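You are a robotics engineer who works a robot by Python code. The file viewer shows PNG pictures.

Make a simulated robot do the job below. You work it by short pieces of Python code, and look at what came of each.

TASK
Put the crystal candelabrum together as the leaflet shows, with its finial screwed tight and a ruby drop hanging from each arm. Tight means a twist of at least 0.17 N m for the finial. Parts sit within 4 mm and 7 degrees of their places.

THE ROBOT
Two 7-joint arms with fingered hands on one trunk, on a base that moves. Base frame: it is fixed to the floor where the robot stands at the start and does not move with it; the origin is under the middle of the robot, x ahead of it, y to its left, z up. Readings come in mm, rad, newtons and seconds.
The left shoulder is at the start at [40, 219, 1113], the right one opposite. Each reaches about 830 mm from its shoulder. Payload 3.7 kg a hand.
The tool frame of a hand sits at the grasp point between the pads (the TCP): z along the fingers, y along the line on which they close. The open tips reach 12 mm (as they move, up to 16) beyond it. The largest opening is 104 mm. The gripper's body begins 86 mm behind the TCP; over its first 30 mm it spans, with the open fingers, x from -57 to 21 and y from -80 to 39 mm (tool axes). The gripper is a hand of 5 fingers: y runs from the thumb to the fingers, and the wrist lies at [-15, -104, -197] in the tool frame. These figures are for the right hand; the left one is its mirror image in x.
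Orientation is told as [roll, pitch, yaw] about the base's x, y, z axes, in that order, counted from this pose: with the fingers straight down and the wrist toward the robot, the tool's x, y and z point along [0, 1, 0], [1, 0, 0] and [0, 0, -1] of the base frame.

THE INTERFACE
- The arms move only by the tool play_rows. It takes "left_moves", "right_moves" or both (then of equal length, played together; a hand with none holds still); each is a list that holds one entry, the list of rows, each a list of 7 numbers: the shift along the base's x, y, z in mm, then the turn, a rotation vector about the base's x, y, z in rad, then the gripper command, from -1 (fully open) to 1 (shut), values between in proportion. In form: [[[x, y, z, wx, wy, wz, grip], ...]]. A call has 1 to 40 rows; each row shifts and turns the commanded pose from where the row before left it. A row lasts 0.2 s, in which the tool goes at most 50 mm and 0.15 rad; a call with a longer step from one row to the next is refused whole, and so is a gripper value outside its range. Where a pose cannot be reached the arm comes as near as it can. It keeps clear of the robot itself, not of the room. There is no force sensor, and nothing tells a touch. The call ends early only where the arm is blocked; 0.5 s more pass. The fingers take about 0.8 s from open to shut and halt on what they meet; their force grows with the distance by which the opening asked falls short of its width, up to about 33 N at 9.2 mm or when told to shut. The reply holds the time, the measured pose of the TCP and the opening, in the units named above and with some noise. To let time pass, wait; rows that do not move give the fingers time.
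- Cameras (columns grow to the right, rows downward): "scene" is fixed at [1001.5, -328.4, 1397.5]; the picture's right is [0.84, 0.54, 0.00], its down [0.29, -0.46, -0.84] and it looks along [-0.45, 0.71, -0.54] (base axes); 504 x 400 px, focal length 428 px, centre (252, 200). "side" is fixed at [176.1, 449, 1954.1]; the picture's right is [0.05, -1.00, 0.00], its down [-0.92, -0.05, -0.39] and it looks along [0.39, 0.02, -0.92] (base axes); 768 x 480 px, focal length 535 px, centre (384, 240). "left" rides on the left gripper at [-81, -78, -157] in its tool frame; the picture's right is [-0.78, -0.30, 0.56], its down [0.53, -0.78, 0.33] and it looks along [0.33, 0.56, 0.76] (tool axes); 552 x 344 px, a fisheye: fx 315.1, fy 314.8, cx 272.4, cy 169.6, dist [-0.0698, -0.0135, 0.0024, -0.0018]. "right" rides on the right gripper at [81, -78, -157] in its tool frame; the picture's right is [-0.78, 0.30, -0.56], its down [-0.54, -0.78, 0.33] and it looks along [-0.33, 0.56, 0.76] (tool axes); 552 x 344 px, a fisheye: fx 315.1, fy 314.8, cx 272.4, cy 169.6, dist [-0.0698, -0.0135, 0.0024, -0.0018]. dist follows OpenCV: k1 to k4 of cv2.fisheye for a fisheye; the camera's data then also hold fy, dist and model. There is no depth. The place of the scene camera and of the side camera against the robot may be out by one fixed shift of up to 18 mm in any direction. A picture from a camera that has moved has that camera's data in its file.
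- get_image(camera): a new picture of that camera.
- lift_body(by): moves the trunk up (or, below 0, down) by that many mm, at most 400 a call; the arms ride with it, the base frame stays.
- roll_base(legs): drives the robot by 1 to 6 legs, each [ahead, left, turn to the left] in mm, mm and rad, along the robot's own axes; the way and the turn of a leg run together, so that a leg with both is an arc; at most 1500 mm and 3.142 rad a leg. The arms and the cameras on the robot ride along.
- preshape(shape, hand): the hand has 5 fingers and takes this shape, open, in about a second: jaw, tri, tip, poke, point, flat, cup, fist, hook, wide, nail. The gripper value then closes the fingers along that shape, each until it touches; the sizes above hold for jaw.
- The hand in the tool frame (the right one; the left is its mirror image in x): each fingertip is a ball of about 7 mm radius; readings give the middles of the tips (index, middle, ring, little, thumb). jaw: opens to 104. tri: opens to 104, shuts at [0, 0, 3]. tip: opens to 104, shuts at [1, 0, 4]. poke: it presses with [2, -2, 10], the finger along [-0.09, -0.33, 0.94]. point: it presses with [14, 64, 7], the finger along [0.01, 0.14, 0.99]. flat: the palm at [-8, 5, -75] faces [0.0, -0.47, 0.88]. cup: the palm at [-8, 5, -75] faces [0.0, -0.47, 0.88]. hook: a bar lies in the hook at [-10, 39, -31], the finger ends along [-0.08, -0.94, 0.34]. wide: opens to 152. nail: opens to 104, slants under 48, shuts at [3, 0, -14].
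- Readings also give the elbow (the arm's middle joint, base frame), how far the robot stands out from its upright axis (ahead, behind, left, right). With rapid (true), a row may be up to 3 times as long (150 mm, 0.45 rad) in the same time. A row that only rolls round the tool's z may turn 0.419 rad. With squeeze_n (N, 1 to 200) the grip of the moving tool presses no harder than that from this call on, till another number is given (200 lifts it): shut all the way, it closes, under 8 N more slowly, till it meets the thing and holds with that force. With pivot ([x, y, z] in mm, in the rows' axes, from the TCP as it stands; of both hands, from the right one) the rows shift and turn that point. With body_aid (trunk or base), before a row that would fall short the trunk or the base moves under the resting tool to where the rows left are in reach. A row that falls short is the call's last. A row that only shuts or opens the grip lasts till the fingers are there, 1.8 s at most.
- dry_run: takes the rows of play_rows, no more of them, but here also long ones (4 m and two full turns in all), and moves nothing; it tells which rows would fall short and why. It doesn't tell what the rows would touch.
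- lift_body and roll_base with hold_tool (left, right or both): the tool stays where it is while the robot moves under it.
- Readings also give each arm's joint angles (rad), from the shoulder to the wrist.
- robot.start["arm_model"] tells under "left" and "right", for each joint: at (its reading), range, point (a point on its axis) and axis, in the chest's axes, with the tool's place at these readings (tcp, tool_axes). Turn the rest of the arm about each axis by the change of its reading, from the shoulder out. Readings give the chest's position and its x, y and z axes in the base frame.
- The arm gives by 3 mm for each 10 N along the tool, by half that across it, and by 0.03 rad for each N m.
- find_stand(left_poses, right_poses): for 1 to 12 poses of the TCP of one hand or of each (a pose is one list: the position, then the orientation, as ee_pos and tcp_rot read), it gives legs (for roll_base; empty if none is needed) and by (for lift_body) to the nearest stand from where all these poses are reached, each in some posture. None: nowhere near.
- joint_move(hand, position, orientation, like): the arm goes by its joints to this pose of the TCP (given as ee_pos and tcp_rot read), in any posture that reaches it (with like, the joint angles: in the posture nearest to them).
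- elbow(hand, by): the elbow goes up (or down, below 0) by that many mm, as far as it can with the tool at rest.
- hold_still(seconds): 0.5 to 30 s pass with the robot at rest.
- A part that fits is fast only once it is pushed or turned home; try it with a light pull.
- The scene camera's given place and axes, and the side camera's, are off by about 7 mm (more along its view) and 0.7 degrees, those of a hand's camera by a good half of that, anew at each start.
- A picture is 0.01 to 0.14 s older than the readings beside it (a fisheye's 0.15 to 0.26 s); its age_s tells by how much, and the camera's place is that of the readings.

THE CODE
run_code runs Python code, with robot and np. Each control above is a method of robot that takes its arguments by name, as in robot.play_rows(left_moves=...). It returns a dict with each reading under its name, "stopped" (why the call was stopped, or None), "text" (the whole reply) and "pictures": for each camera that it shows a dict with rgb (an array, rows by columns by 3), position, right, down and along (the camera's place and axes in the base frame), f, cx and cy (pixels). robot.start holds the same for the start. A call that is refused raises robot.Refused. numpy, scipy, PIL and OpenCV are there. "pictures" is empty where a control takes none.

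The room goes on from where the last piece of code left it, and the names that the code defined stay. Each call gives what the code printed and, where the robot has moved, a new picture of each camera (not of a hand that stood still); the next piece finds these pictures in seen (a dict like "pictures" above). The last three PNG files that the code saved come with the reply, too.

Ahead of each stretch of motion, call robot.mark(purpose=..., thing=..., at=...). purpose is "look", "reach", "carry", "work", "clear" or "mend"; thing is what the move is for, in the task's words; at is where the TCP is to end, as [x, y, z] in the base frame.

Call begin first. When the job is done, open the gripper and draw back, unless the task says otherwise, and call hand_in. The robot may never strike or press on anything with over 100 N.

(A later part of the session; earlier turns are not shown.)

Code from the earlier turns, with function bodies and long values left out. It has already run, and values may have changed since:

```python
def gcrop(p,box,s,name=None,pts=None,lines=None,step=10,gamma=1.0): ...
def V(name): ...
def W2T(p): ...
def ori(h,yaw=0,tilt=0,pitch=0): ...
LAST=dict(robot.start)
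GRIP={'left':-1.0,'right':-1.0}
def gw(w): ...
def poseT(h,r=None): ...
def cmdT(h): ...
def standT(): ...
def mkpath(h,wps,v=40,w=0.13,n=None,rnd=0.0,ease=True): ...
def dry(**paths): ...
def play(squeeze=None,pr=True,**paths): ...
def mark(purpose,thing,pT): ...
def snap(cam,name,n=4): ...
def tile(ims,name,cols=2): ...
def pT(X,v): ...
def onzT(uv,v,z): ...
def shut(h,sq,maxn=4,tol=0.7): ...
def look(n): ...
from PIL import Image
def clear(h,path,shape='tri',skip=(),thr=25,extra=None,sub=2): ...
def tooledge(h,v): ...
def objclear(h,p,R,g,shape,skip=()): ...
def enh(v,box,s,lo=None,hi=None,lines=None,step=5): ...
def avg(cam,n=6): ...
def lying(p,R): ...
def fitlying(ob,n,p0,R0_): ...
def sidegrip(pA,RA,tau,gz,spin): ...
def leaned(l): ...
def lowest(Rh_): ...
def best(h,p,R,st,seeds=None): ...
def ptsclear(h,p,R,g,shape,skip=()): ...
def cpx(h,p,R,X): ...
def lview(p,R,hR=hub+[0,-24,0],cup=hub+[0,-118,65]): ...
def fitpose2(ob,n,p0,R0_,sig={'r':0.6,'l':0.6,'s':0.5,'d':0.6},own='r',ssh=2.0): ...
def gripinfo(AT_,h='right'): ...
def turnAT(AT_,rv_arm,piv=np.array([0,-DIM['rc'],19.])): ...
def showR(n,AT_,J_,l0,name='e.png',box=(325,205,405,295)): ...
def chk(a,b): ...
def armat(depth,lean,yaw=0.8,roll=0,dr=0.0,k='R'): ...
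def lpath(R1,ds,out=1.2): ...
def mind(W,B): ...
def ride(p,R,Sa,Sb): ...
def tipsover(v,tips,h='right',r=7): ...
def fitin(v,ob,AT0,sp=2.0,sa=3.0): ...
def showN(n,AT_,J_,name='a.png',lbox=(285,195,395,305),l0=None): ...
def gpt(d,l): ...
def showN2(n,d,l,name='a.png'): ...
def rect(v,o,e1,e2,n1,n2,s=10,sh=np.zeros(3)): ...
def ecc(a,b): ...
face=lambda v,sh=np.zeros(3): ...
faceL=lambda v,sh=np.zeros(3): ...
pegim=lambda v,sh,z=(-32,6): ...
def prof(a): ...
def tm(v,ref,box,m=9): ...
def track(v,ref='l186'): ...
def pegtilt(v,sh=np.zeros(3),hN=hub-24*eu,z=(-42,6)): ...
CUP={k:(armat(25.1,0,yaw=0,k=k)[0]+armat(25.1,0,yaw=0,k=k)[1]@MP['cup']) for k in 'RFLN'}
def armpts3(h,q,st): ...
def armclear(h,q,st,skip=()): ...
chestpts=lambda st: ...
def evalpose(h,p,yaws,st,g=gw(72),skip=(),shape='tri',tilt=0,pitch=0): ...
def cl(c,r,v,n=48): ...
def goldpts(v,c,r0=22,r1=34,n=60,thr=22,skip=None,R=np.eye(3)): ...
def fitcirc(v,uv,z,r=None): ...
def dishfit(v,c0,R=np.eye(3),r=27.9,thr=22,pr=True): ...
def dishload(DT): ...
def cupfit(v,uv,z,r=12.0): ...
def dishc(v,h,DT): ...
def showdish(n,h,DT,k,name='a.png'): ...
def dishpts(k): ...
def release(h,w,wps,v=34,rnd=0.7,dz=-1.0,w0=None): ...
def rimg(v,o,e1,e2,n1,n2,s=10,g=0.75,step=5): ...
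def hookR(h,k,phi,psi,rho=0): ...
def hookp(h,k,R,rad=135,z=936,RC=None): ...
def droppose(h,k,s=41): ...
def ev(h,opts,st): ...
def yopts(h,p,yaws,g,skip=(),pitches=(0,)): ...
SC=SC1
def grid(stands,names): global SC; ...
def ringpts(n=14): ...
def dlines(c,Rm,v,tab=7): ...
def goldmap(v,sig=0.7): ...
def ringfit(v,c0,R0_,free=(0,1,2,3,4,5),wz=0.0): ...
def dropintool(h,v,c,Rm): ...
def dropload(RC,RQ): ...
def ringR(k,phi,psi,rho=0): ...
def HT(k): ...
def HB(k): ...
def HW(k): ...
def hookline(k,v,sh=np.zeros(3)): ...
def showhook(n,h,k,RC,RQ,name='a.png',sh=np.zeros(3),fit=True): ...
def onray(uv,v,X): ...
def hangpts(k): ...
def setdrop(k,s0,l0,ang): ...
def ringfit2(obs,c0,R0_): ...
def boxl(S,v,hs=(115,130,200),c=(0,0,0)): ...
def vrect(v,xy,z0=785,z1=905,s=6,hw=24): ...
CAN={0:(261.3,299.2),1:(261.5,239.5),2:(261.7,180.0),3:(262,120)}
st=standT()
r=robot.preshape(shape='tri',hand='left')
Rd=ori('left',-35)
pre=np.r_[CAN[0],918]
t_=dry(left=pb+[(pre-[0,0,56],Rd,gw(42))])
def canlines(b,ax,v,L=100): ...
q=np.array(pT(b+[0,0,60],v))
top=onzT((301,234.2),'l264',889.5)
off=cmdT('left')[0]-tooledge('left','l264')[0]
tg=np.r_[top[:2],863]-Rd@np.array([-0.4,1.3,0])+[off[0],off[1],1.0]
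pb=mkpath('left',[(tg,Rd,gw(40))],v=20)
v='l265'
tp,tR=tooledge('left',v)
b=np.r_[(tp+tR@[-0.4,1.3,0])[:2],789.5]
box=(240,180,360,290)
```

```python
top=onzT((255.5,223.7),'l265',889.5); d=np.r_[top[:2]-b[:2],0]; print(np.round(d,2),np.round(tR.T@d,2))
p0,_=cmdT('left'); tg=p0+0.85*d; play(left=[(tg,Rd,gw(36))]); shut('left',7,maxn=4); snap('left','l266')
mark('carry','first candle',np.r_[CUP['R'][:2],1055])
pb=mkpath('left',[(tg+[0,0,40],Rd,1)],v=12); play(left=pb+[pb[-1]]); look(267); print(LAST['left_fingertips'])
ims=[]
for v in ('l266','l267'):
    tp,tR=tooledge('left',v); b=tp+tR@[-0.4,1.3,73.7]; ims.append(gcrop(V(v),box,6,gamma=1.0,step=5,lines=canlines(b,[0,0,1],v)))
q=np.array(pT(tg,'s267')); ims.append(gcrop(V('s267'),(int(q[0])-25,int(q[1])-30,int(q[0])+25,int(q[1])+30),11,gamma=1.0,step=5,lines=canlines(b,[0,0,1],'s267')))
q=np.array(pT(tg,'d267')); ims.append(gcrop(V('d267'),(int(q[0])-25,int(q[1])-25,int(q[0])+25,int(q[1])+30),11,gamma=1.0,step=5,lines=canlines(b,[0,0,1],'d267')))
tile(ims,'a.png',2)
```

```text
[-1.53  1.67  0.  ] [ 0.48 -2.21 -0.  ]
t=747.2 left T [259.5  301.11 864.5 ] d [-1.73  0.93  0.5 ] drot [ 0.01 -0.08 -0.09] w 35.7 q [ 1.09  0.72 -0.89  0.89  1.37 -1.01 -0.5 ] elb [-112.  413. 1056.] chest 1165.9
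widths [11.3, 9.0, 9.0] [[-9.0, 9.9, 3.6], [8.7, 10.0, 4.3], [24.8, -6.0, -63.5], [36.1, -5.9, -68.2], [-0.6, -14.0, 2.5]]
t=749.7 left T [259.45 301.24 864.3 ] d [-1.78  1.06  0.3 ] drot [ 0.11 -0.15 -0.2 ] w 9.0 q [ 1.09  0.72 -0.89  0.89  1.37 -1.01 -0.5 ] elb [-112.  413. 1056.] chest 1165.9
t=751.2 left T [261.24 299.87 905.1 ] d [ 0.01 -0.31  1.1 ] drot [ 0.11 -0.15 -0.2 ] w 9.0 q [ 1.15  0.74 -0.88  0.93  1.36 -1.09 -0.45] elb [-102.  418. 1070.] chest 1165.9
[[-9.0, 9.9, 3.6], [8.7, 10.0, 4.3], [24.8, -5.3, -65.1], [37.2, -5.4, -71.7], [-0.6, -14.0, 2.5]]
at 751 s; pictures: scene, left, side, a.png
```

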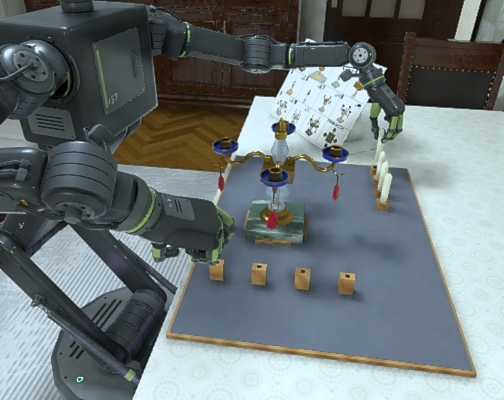

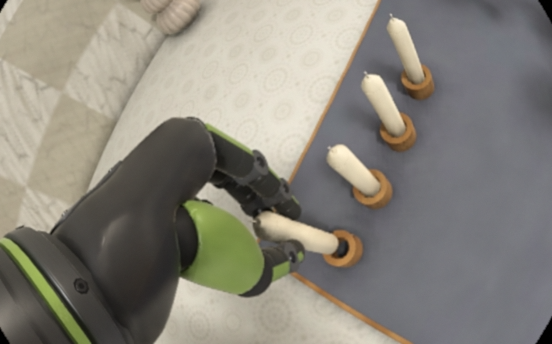

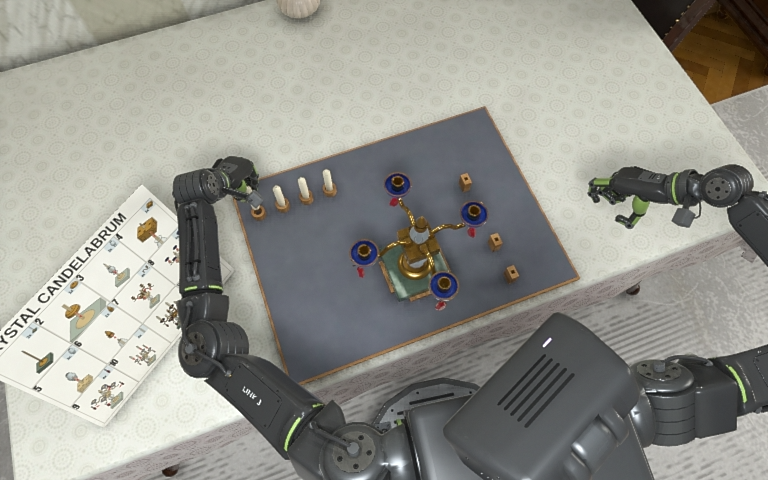

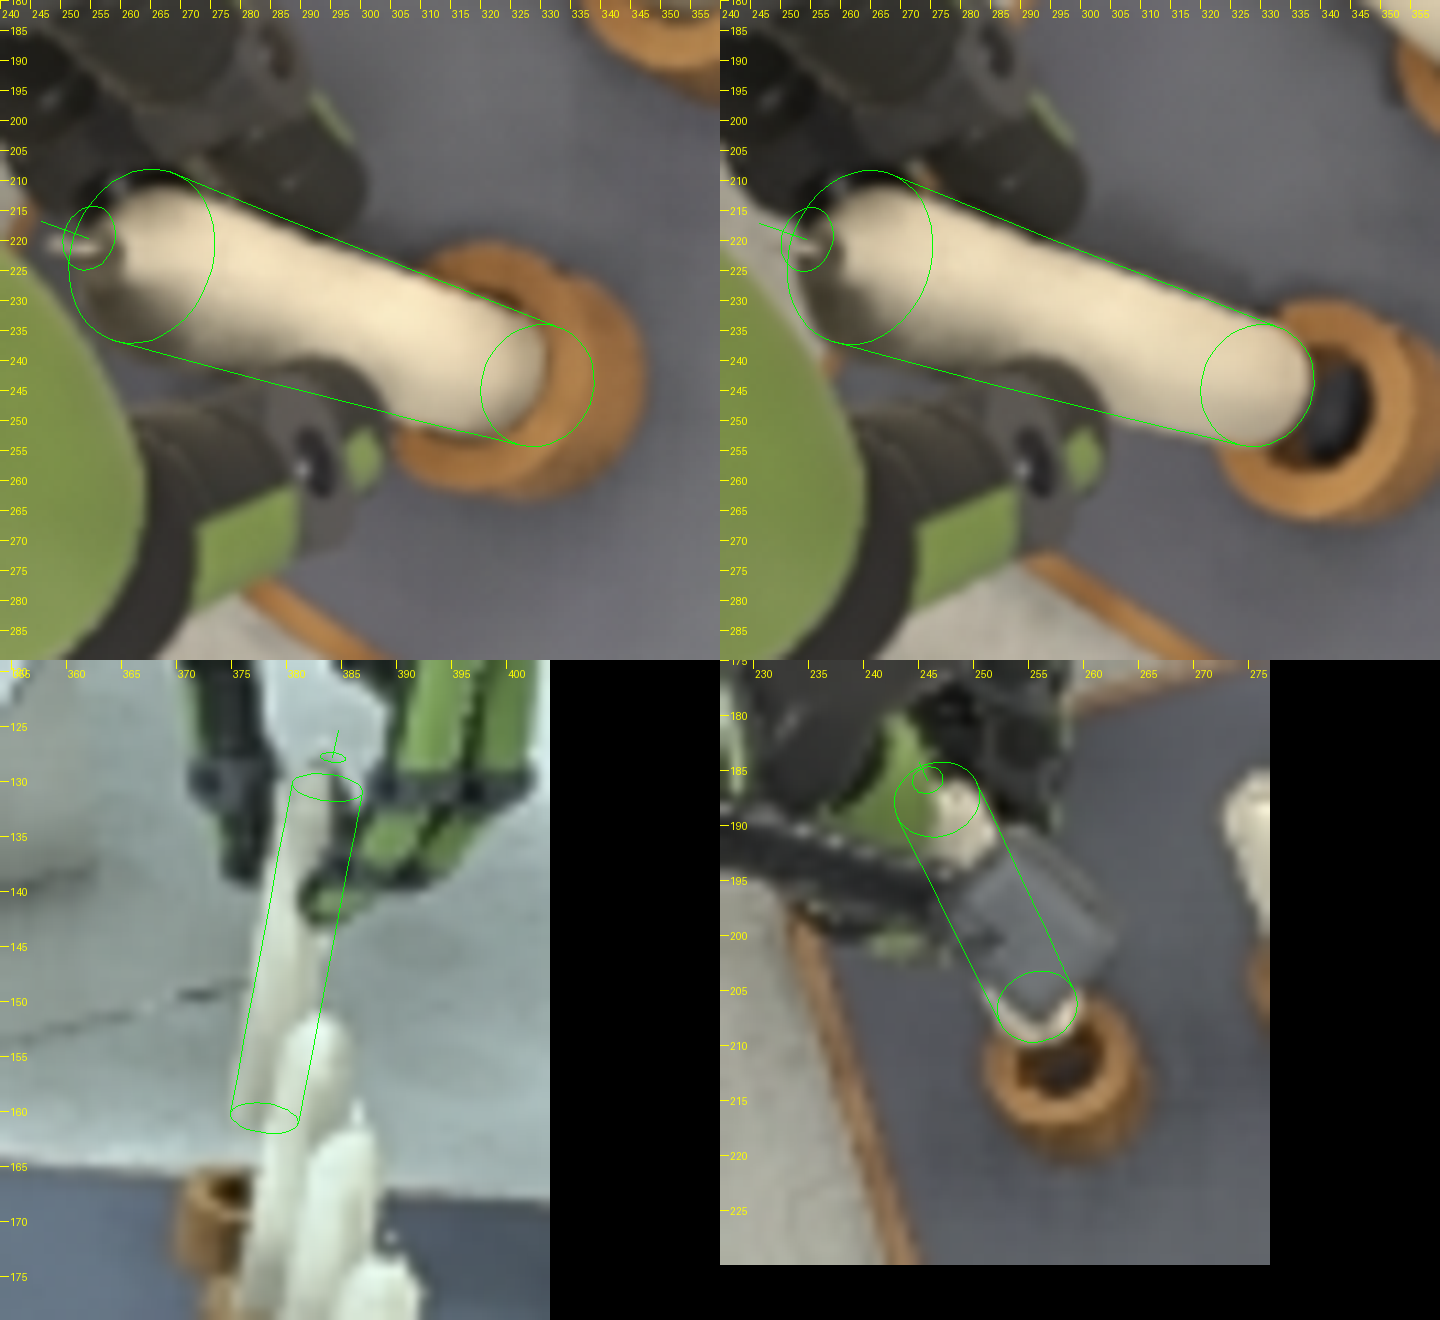

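```python
print(cmdT('left')[0], poseT('left')[0], GRIP)
print(CUP, CAN)
print(list(SC.keys()))
```

```text
[261.23 300.18 904.  ] [261.24 299.87 905.1 ] {'left': 1.0, 'right': 0.1923076923076923}
{'R': array([   1.7 , -116.74, 1003.08]), 'F': array([ 119.24,    0.8 , 1003.08]), 'L': array([   1.7 ,  118.34, 1003.08]), 'N': array([-115.84,    0.8 , 1003.08])} {0: (261.3, 299.2), 1: (261.5, 239.5), 2: (261.7, 180.0), 3: (262, 120)}
['finial', 'crystal', 'hub', 'column', 'marble', 'armF', 'candle0', 'candle1', 'candle2', 'candle3', 'leaflet', 'stand1', 'stand2', 'stand3', 'stand4', 'stops', 'armL', 'armR', 'armN', 'dishR', 'dishN', 'dishF', 'dishL', 'dropF', 'dropL', 'dropN', 'dropR']
at 751 s; pictures: none, as the robot has not moved
```

```python
SC.pop('candle0',None)
cb=np.array([-0.4,1.3,73.7])
def canload():
    zs=np.linspace(cb[2]-8.5,cb[2]-100+3,14)
    return np.array([[cb[0],cb[1],z,8.5] for z in zs])
Rp=ori('left',-65)
def hover(cup,Rp,h): 
    return np.array([cup[0],cup[1],cup[2]+h])-Rp@cb
pH=hover(CUP['R'],Rp,8)
print(pH)
p0_,Rd=cmdT('left')
path=mkpath('left',[((p0_[0],p0_[1],985),Rd),((235,200,1085),ori('left',-40)),((150,0,1115),ori('left',-52)),((60,-100,1115),ori('left',-62)),((pH[0],pH[1],1108),Rp),(pH,Rp)],v=40,rnd=0.8)
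clear('left',path,extra=canload(),thr=40)
print(dry(left=path))
for hh in (8,-22):
    print(objclear('left',hover(CUP['R'],Rp,hh),Rp,gw(17),'tri'),objclear('left',hover(CUP['R'],Rp,hh),Rp,gw(40),'tri'))
```

```text
[   1.51 -115.39 1084.78]
left 19 rows; close: {'armF': (38.0, 'load', 13), 'candle1': (37.7, 'index', 1), 'armR': (8.7, 'load', 19), 'dishR': (29.2, 'load', 19)}
every row is in reach
left fingertips at the last pose, as now bent (base frame): [[670.0, 290.0, 1081.0], [682.0, 304.0, 1081.0], [681.0, 326.0, 1150.0], [689.0, 335.0, 1156.0], [658.0, 312.0, 1082.0]]
(70.7, 'middle', 'armR') (72.4, 'index', 'armR')
(40.9, 'middle', 'armR') (43.6, 'index', 'armR')
at 751 s; pictures: scene, side
```

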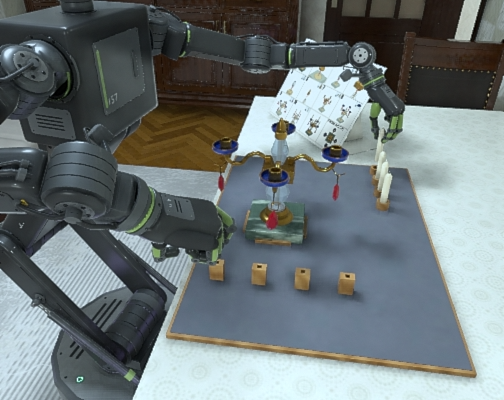

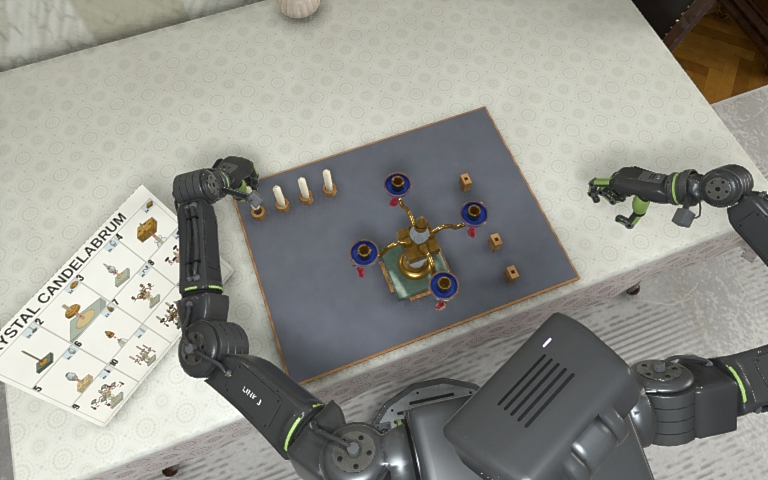

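```python
mark('carry','first candle',pH)
play(left=path+[path[-1]])
look(268)
print(LAST['left_grip_width'],LAST['left_fingertips'])
t,Rt=tooledge('left','l268'); print(t)
b=t+Rt@cb; print('bottom',b, -Rt[:,2])
tt=np.linspace(0,2*np.pi,40)
def ringl(c,r,v): return np.array(pT(np.array(c)+r*np.c_[np.cos(tt),np.sin(tt),0*tt],v))
pb=pT(b,'l268'); print(pb,pT(CUP['R'],'l268'))
box=(240,200,360,310)
a1=gcrop(V('l268'),box,7,None,gamma=0.7)
a2=gcrop(V('l268'),box,7,None,lines=canlines(b,-Rt[:,2],'l268')+[ringl(CUP['R'],12,'l268')],gamma=0.7)
tile([a1,a2]).save('a.png') if False else None
im=Image.new('RGB',(a1.width*2,a1.height)); im.paste(a1,(0,0)); im.paste(a2,(a1.width,0)); im.save('a.png')
```

```text
t=756.2 left T [   0.82 -116.63 1084.2 ] d [-0.69 -1.24 -0.58] drot [ 0.05 -0.1  -0.05] w 9.7 q [ 1.49  0.2  -1.08  1.66  1.26 -1.46  0.4 ] elb [ -47.  249. 1143.] chest 1163.5
9.7 [[-9.0, 9.9, 3.6], [8.7, 10.0, 4.3], [24.6, -4.0, -65.3], [37.2, -5.4, -71.7], [-1.4, -13.5, 3.2]]
[   0.49 -114.76 1083.33]
bottom [   0.8  -116.21 1009.64] [-0.  0.  1.]
[329.46 244.25] [331.65 244.68]
at 756 s; pictures: scene, left, side, a.png
```

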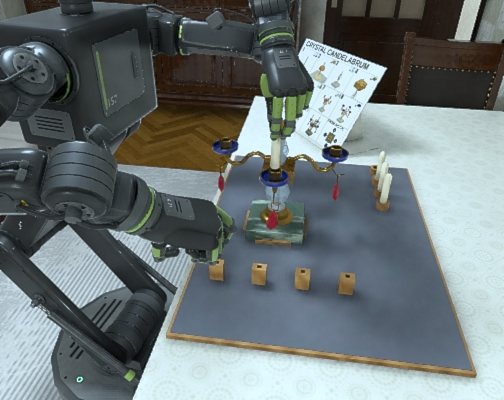

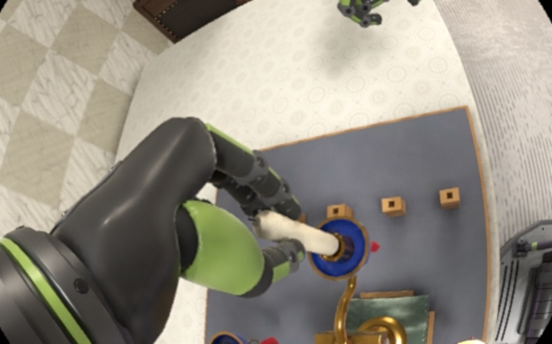

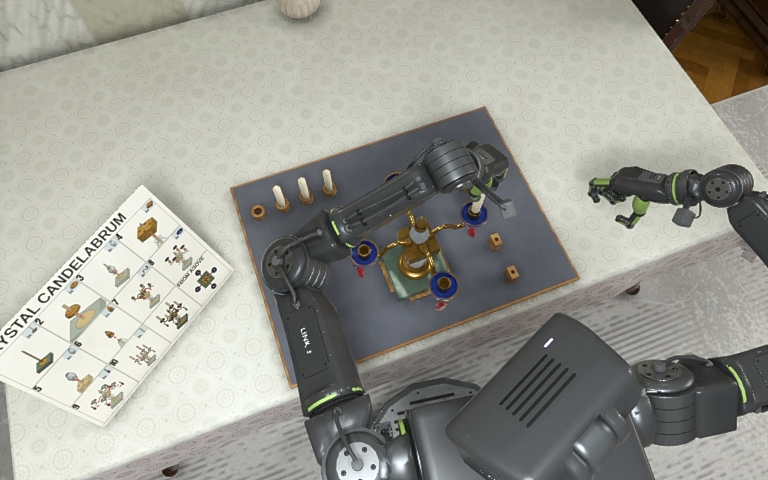

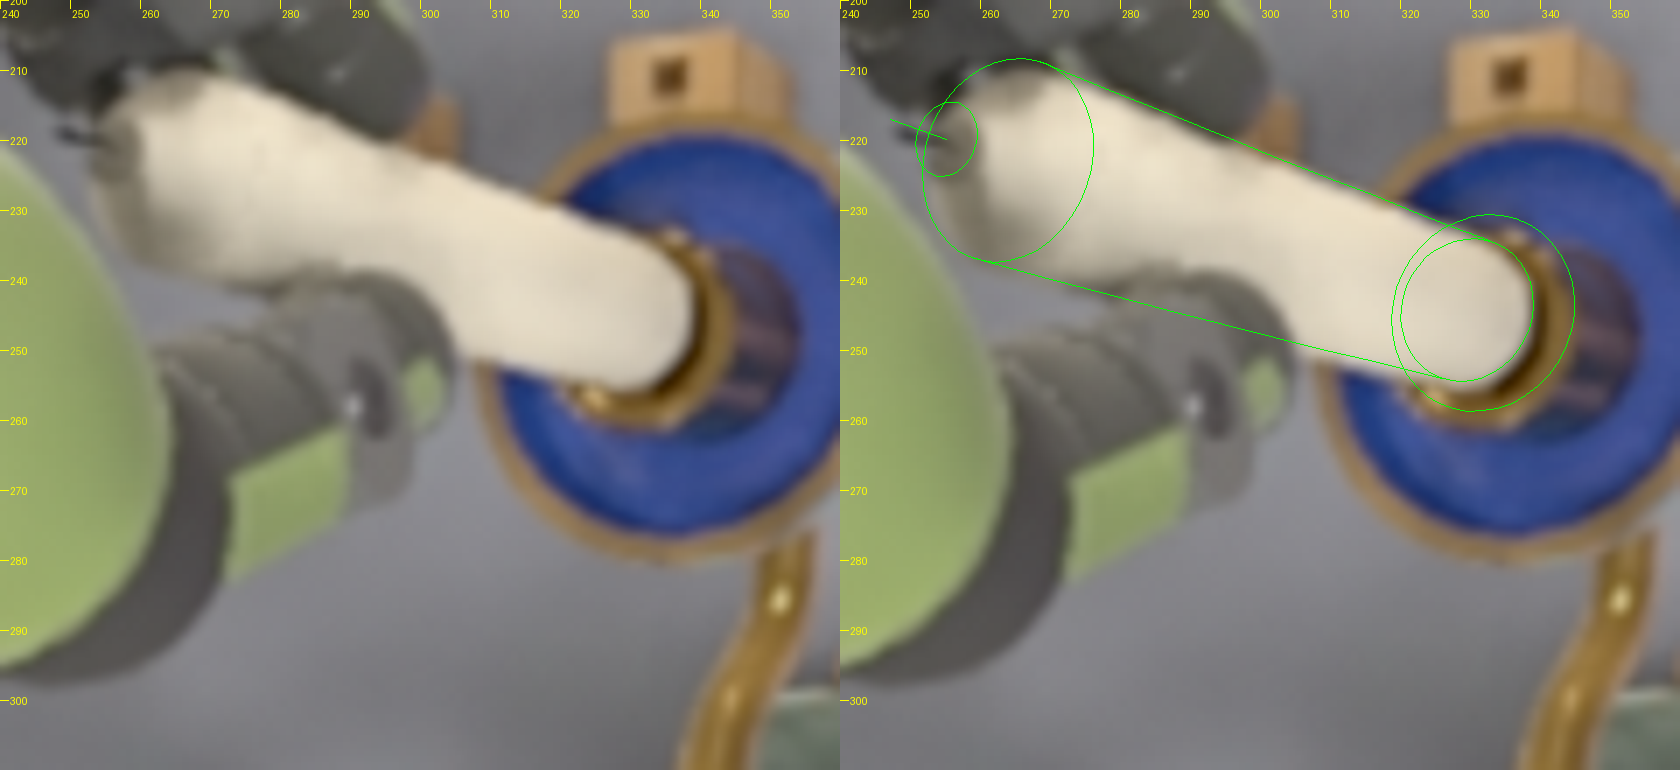

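```python
box=(300,210,375,285)
a1=gcrop(V('l268'),box,11,None,gamma=0.7,step=5)
ps=pT(CUP['R'],'s268'); print(ps, pT(b,'s268'))
bx=(int(ps[0])-20,int(ps[1])-25,int(ps[0])+20,int(ps[1])+15)
a2=gcrop(V('s268'),bx,20,None,gamma=0.7,step=5)
im=Image.new('RGB',(a1.width+a2.width,a1.height)); im.paste(a1,(0,0)); im.paste(a2,(a1.width,0)); im.save('a.png')
ps=pT(CUP['R'],'d268'); print(ps, pT(b,'d268'))
bx=(int(ps[0])-20,int(ps[1])-25,int(ps[0])+20,int(ps[1])+15)
gcrop(V('d268'),bx,20,'b.png',gamma=0.7,step=5)
```

```text
[274.51 169.86] [274.2  166.62]
[475.16 210.91] [475.64 209.92]
at 756 s; pictures: a.png, b.png
```

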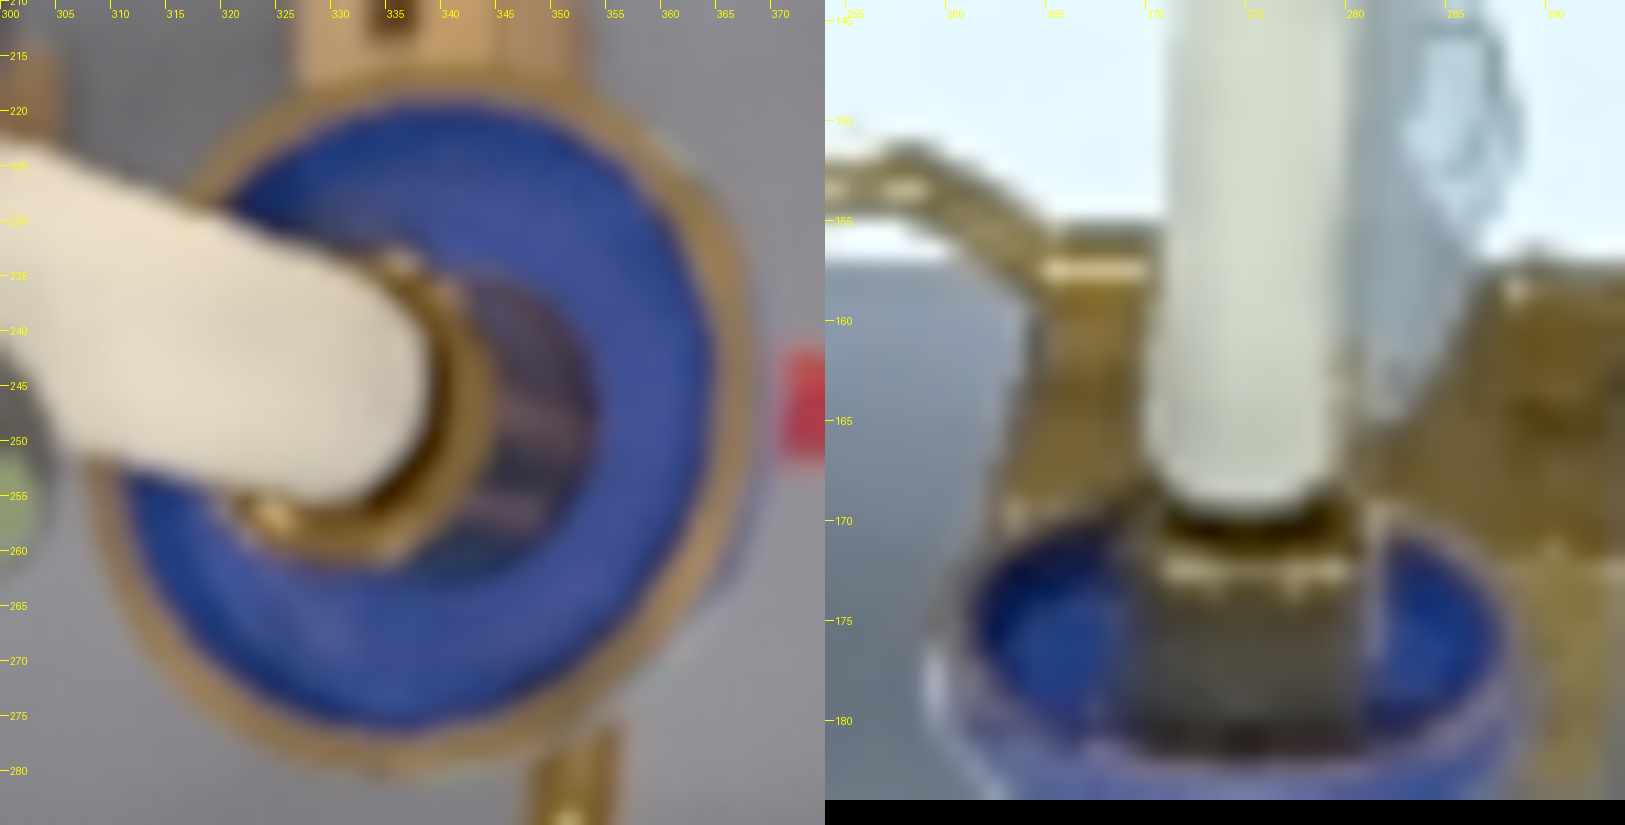

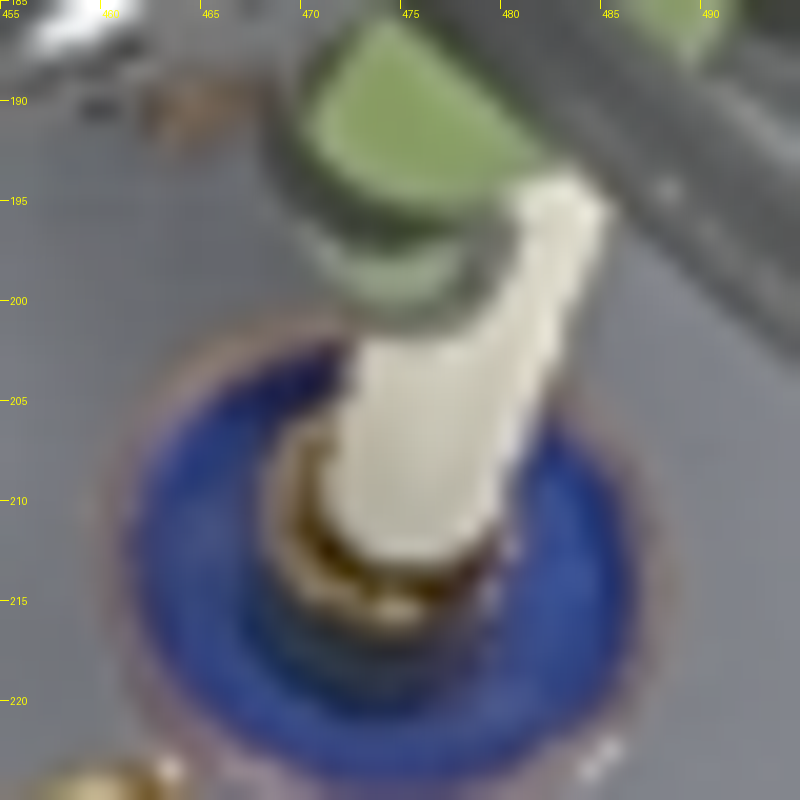

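```python
v='l268'
cu=cupfit(v,[(335,232.3),(340.5,236),(343.8,241),(345.2,247),(343.5,253),(339.5,258.5),(335,261.2),(330,261.8),(324,260),(320,256)],1002,r=12.3)
x,m,n=fitcirc(v,np.array([(335,232.3),(340.5,236),(343.8,241),(345.2,247),(343.5,253),(339.5,258.5),(335,261.2),(330,261.8),(324,260),(320,256)],float),1002); print(x,m)
x,m,n=fitcirc(v,np.array([(321,228),(330,221),(341,219),(352,222.5),(361,232),(364.8,245),(362,259),(353,271),(338,276.5),(325,274),(315,265),(311,253)],float),991); print('dish',x,m)
cbm=cupfit(v,[(333,233.8),(337,238),(338.8,243),(338.3,248),(336,252.5),(332,255.5),(328,256)],b[2]+0.5,r=8.5)
print(cu-cbm)
# scene / side
for vv,pc,pb_ in (('s268',(275.3,170.0),(274.9,166.9)),('d268',(474.5,210.6),(475.4,208.9))):
    print(vv,onzT(pc,vv,1003)-onzT(pb_,vv,1010))
```

```text
cup [   2.32 -114.5 ] res 0.1
[   2.46 -114.69   12.5 ] 0.11425158244291289
dish [   1.68 -115.42   25.57] 0.1622948091593912
cup [   0.55 -115.12] res 0.24
[ 1.77  0.61 -8.14]
s268 [ 0.94  0.89 -7.  ]
d268 [-0.03  0.75 -7.  ]
at 756 s; pictures: none, as the robot has not moved
```

```python
p0_,Rp=cmdT('left')
p1=p0_+np.array([1.2,0.7,0])
path=mkpath('left',[(p1+[0,0,-4],Rp),(p1+[0,0,-15],Rp)],v=3.5,rnd=0.3)
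print(len(path))
play(left=path+[path[-1]])
look(269)
print(LAST['left_grip_width'],LAST['left_fingertips'])
def cview(n,cup,box=(240,195,370,285)):
    v='l%d'%n
    t,Rt=tooledge('left',v); b=t+Rt@cb; print('tcp',t,'bottom',b)
    a1=gcrop(V(v),box,7,None,lines=canlines(b,-Rt[:,2],v)[1:],gamma=0.7)
    ps=pT(cup,'s%d'%n); bx=(int(ps[0])-25,int(ps[1])-50,int(ps[0])+25,int(ps[1])+20)
    a2=gcrop(V('s%d'%n),bx,9,None,gamma=0.7)
    im=Image.new('RGB',(a1.width+a2.width,max(a1.height,a2.height))); im.paste(a1,(0,0)); im.paste(a2,(a1.width,0)); im.save('a.png')
    return t,Rt,b
cview(269,CUP['R']);
```

```text
7
t=757.9 left T [   3.   -113.56 1069.9 ] d [0.29 1.14 0.12] drot [-0.06 -0.15 -0.05] w 9.7 q [ 1.46  0.21 -1.09  1.68  1.23 -1.44  0.4 ] elb [ -47.  254. 1131.] chest 1163.5
9.7 [[-9.0, 9.9, 3.6], [8.7, 10.0, 4.3], [24.6, -4.0, -65.3], [37.2, -5.4, -71.7], [-1.4, -13.5, 3.2]]
tcp [   2.53 -113.47 1068.38] bottom [   2.91 -114.81  994.68]
at 758 s; pictures: scene, left, side, a.png
```

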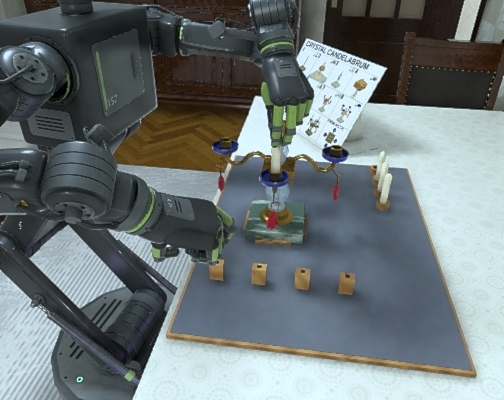

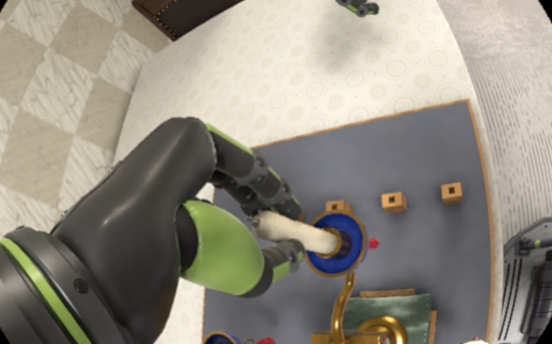

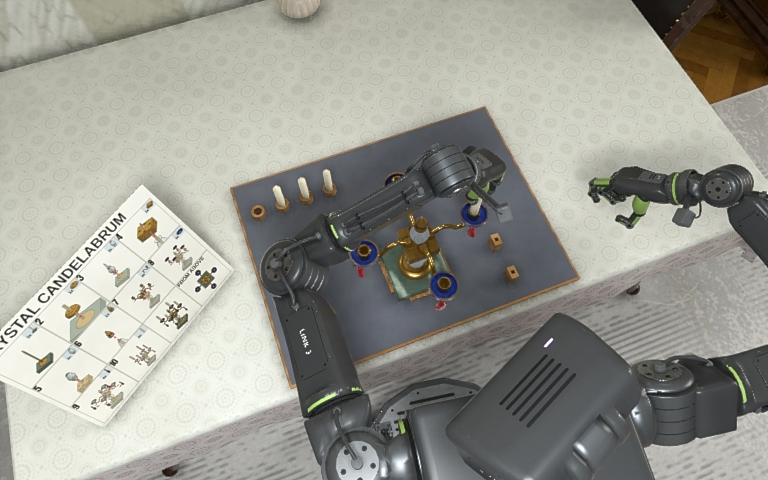

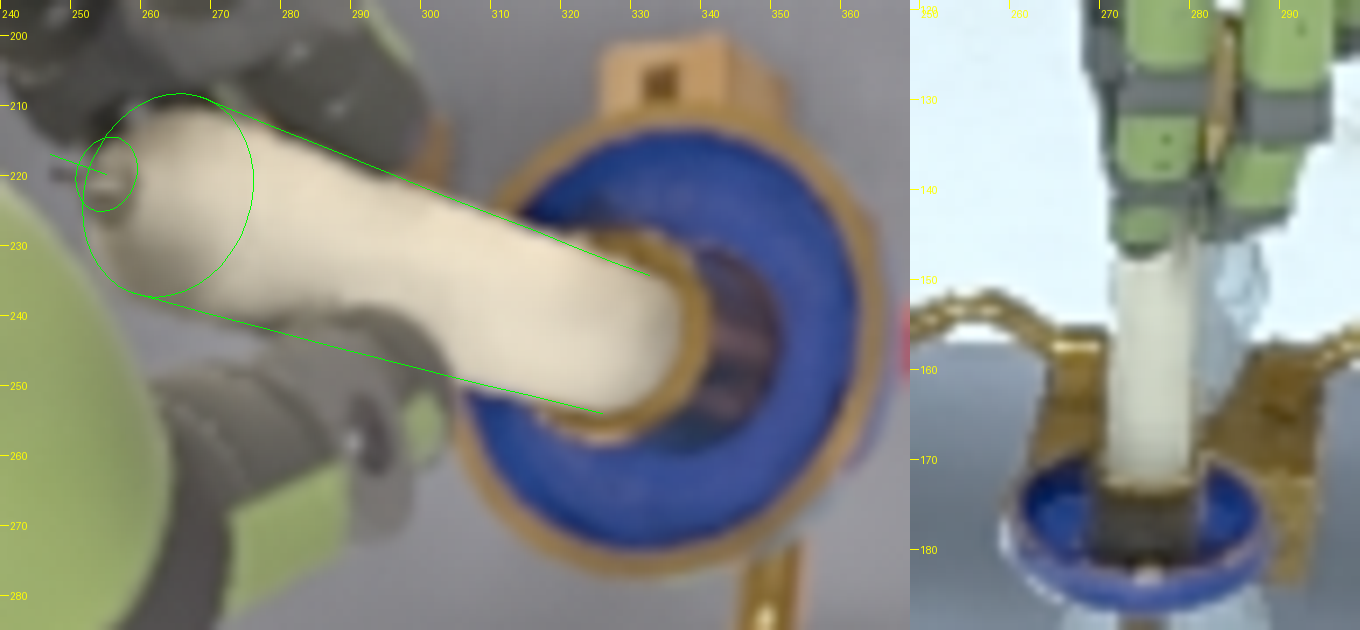

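```python
p0_,Rp=cmdT('left')
p1=p0_+np.array([-0.2,-0.7,-15])
path=mkpath('left',[(p1,Rp)],v=4)
play(left=path+[path[-1]])
look(270)
print(LAST['left_grip_width'],LAST['left_fingertips'])
cview(270,CUP['R']);
```

```text
t=759.6 left T [   1.58 -113.78 1053.8 ] d [-0.94  1.61 -0.98] drot [-0.06 -0.15 -0.05] w 9.7 q [ 1.43  0.22 -1.11  1.69  1.21 -1.42  0.4 ] elb [ -47.  256. 1120.] chest 1163.5
9.7 [[-9.0, 9.9, 3.6], [8.7, 10.0, 4.3], [24.6, -4.0, -65.3], [37.2, -5.4, -71.7], [-1.4, -13.5, 3.2]]
tcp [   1.63 -113.48 1054.48] bottom [   2.01 -115.03  980.79]
at 760 s; pictures: scene, left, side, a.png
```

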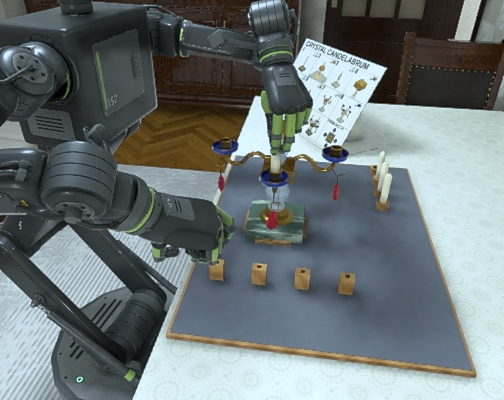

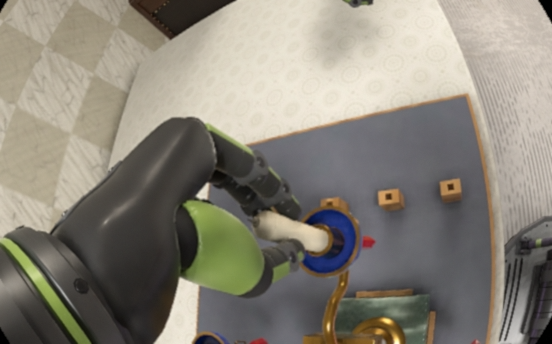

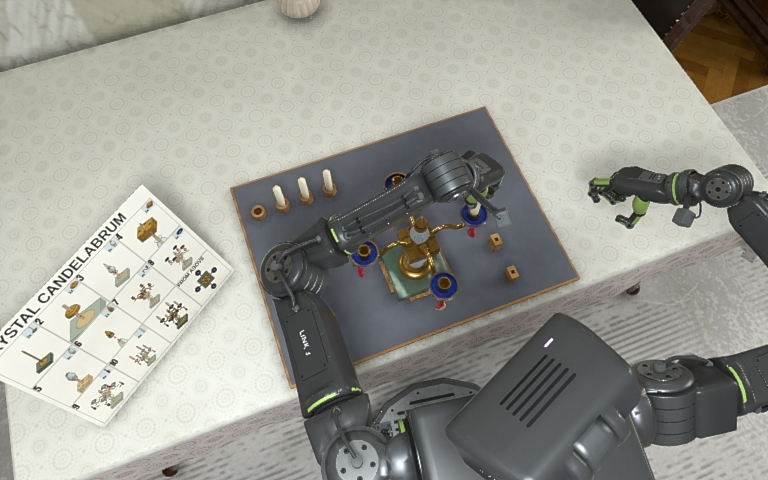

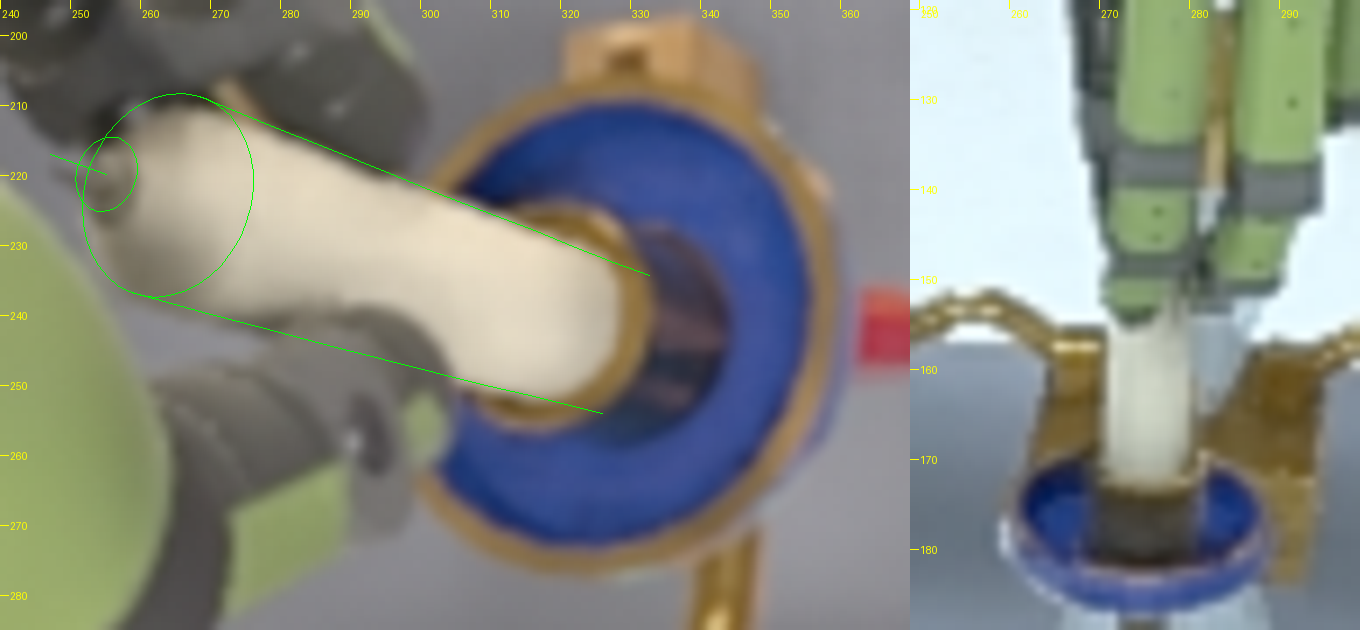

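```python
mark('work','first candle',cmdT('left')[0]+[0,0,-3.5])
p0_,Rp=cmdT('left')
p1=p0_+np.array([0,-0.3,-3.5])
path=mkpath('left',[(p1,Rp)],n=2)
play(left=path+[path[-1]])
look(271)
print(LAST['left_grip_width'],LAST['left_fingertips'])
cview(271,CUP['R']);
```

```text
t=760.4 left T [   2.44 -114.29 1054.3 ] d [-0.07  1.4   3.02] drot [-0.06 -0.15 -0.17] w 10.0 q [ 1.43  0.22 -1.11  1.69  1.21 -1.41  0.4 ] elb [ -50.  255. 1123.] chest 1163.5
10.0 [[-9.0, 9.9, 3.6], [8.7, 10.0, 4.3], [24.6, -4.0, -65.3], [37.2, -5.4, -71.7], [-1.1, -14.1, 2.9]]
tcp [   2.61 -114.07 1052.71] bottom [   3.13 -115.65  979.02]
at 760 s; pictures: scene, side, a.png
```

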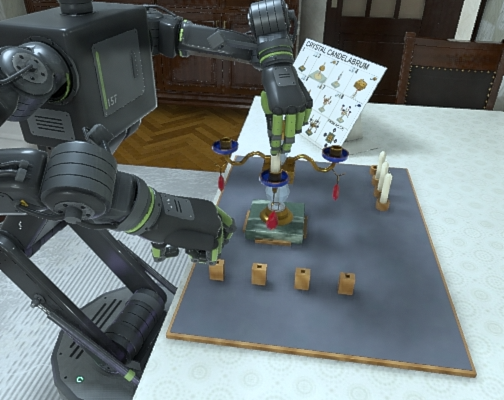

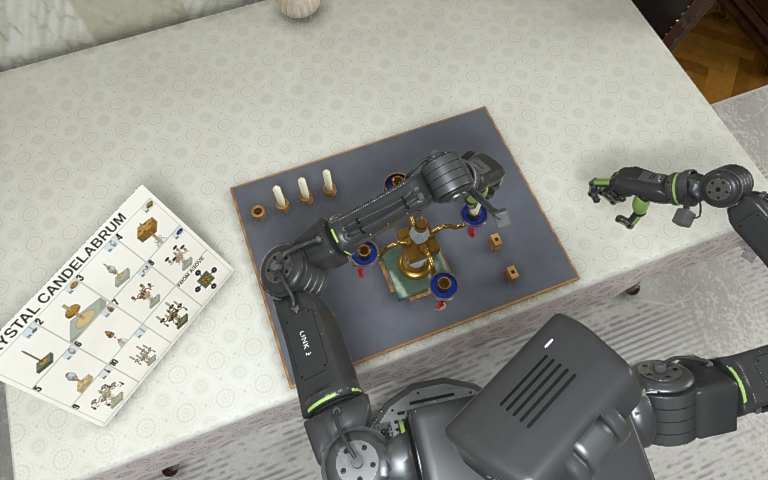

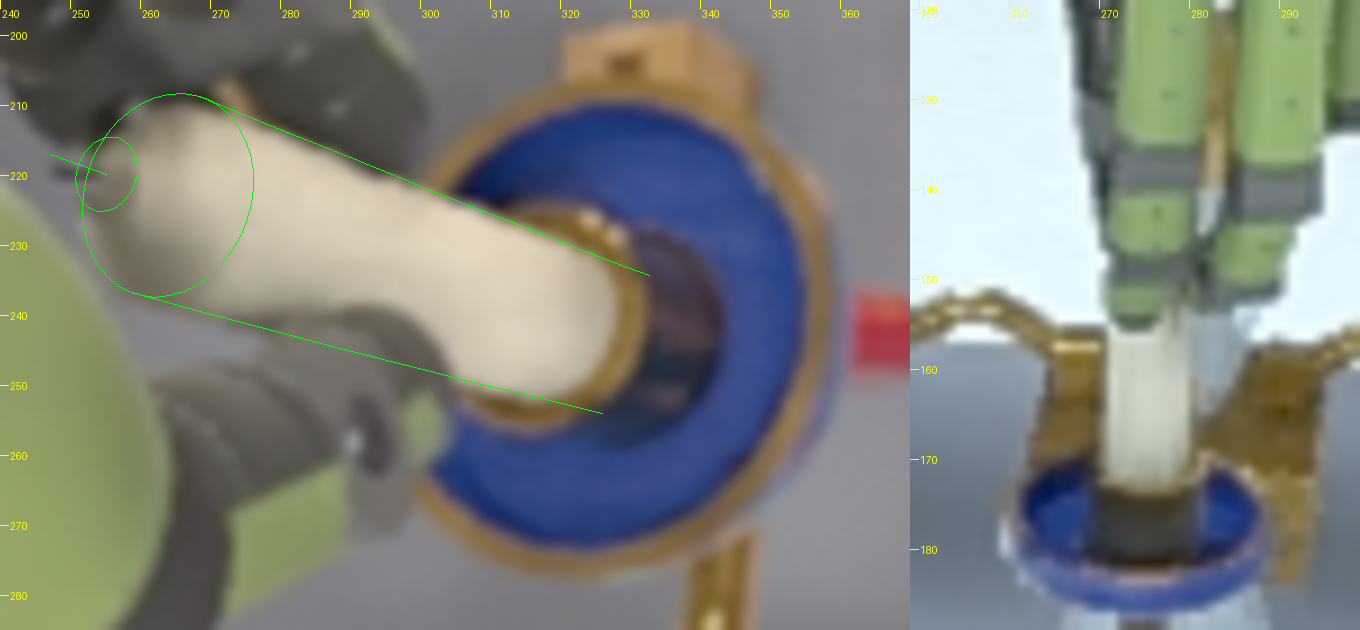

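```python
def seatedcandle(c):
    return np.array([[c[0],c[1],z,8.5] for z in np.arange(1005,1076,7)]+[[c[0],c[1],1085,3.5]])
SC['candleR']=seatedcandle(CUP['R'])
p0_,Rp=cmdT('left')
Rd=ori('left',-35); c=np.array(CAN[1])+[0.3,1.0]
off=Rd@np.array([-0.4,1.3,0])
pK=np.array([c[0]-off[0],c[1]-off[1],918])
g=gw(42)
wps=[((p0_[0],p0_[1],1112),Rp,g),((70,-70,1122),ori('left',-60),g),((200,130,1060),ori('left',-45),g),((pK[0],pK[1],965),Rd,g),(pK,Rd,g)]
path=release('left',42,wps,v=40,rnd=0.7,dz=2.5,w0=20)
clear('left',path[2:],thr=30)
print(dry(left=path))
for p_ in path[:8]: print(p_[0].round(1),round(p_[2],2), objclear('left',p_[0],p_[1],p_[2],'tri'))
```

```text
left 17 rows; close: {'candleR': (12.3, 'index', 2), 'candle1': (23.5, 'index', 17)}
every row is in reach
left fingertips at the last pose, as now bent (base frame): [[764.0, 725.0, 914.0], [767.0, 743.0, 914.0], [756.0, 761.0, 983.0], [758.0, 773.0, 989.0], [742.0, 738.0, 916.0]]
[   2.5 -115.7 1053.8] 0.62 (2.3, 'thumb', 'candleR')
[   2.5 -115.7 1053.8] 0.19 (13.0, 'index', 'candleR')
[   2.8 -115.5 1060.9] 0.19 (12.9, 'index', 'candleR')
[   5.5 -113.6 1087.7] 0.19 (13.1, 'index', 'candleR')
[  21.3 -102.9 1110.5] 0.19 (25.6, 'index', 'candleR')
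[  49.7  -82.4 1117.8] 0.19 (51.1, 'index', 'candleR')
[  76.9  -55.9 1116.1] 0.19 (79.4, 'thumb', 'finial')
[  99.2  -24.9 1107.9] 0.19 (85.4, 'thumb', 'finial')
at 760 s; pictures: scene, side
```

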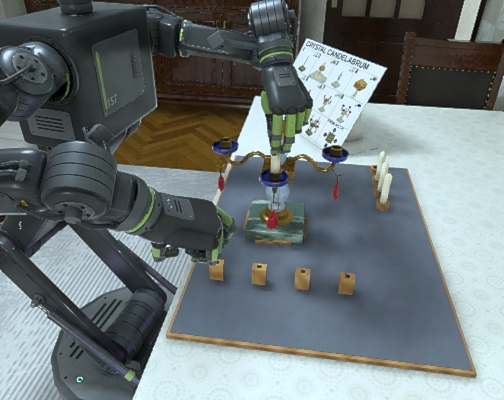

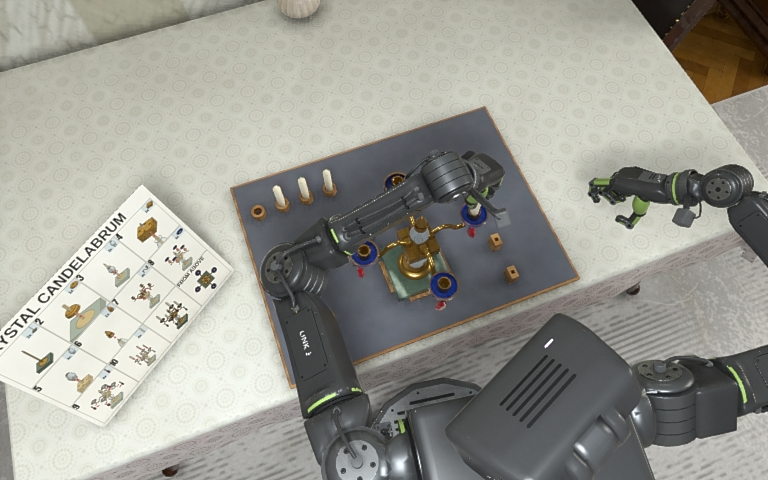

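```python
def letgo(name,ztop=1110):
    p0_,Rp=cmdT('left'); g=gw(42)
    path=release('left',42,[((p0_[0],p0_[1],ztop),Rp,g)],v=36,dz=2.5,w0=20)
    mark('clear',name,path[-1][0]); play(left=path)
letgo('first candle')
path=mkpath('left',wps[1:],v=42,rnd=0.7)
clear('left',path,thr=30)
mark('reach','second candle',pK)
play(left=path+[path[-1]])
look(272)
v='l272'; print(pT(np.array([CAN[1][0],CAN[1][1],889.5]),v))
t,Rt=tooledge('left',v); print(t)
gcrop(V(v),(260,190,380,290),8,'a.png',lines=canlines(np.array([CAN[1][0],CAN[1][1],789.5]),[0,0,1],v),gamma=0.8,step=5);
```

```text
t=762.7 left T [   3.81 -114.92 1109.2 ] d [ 1.3   0.78 -0.8 ] drot [-0.   -0.13 -0.11] w 42.5 q [ 1.53  0.19 -1.06  1.62  1.29 -1.48  0.39] elb [ -48.  247. 1159.] chest 1168.5
left 15 rows; close: {'candleR': (24.2, 'index', 1), 'candle1': (23.5, 'index', 15)}
t=766.7 left T [262.14 242.26 917.9 ] d [ 1.18  0.69 -0.1 ] drot [ 0.28 -0.2  -0.31] w 42.5 q [ 1.19  0.69 -0.94  1.02  1.28 -1.1  -0.28] elb [ -96.  403. 1071.] chest 1163.3
[304.41 232.26]
[260.48 243.2  917.3 ]
at 767 s; pictures: scene, left, side, a.png
```

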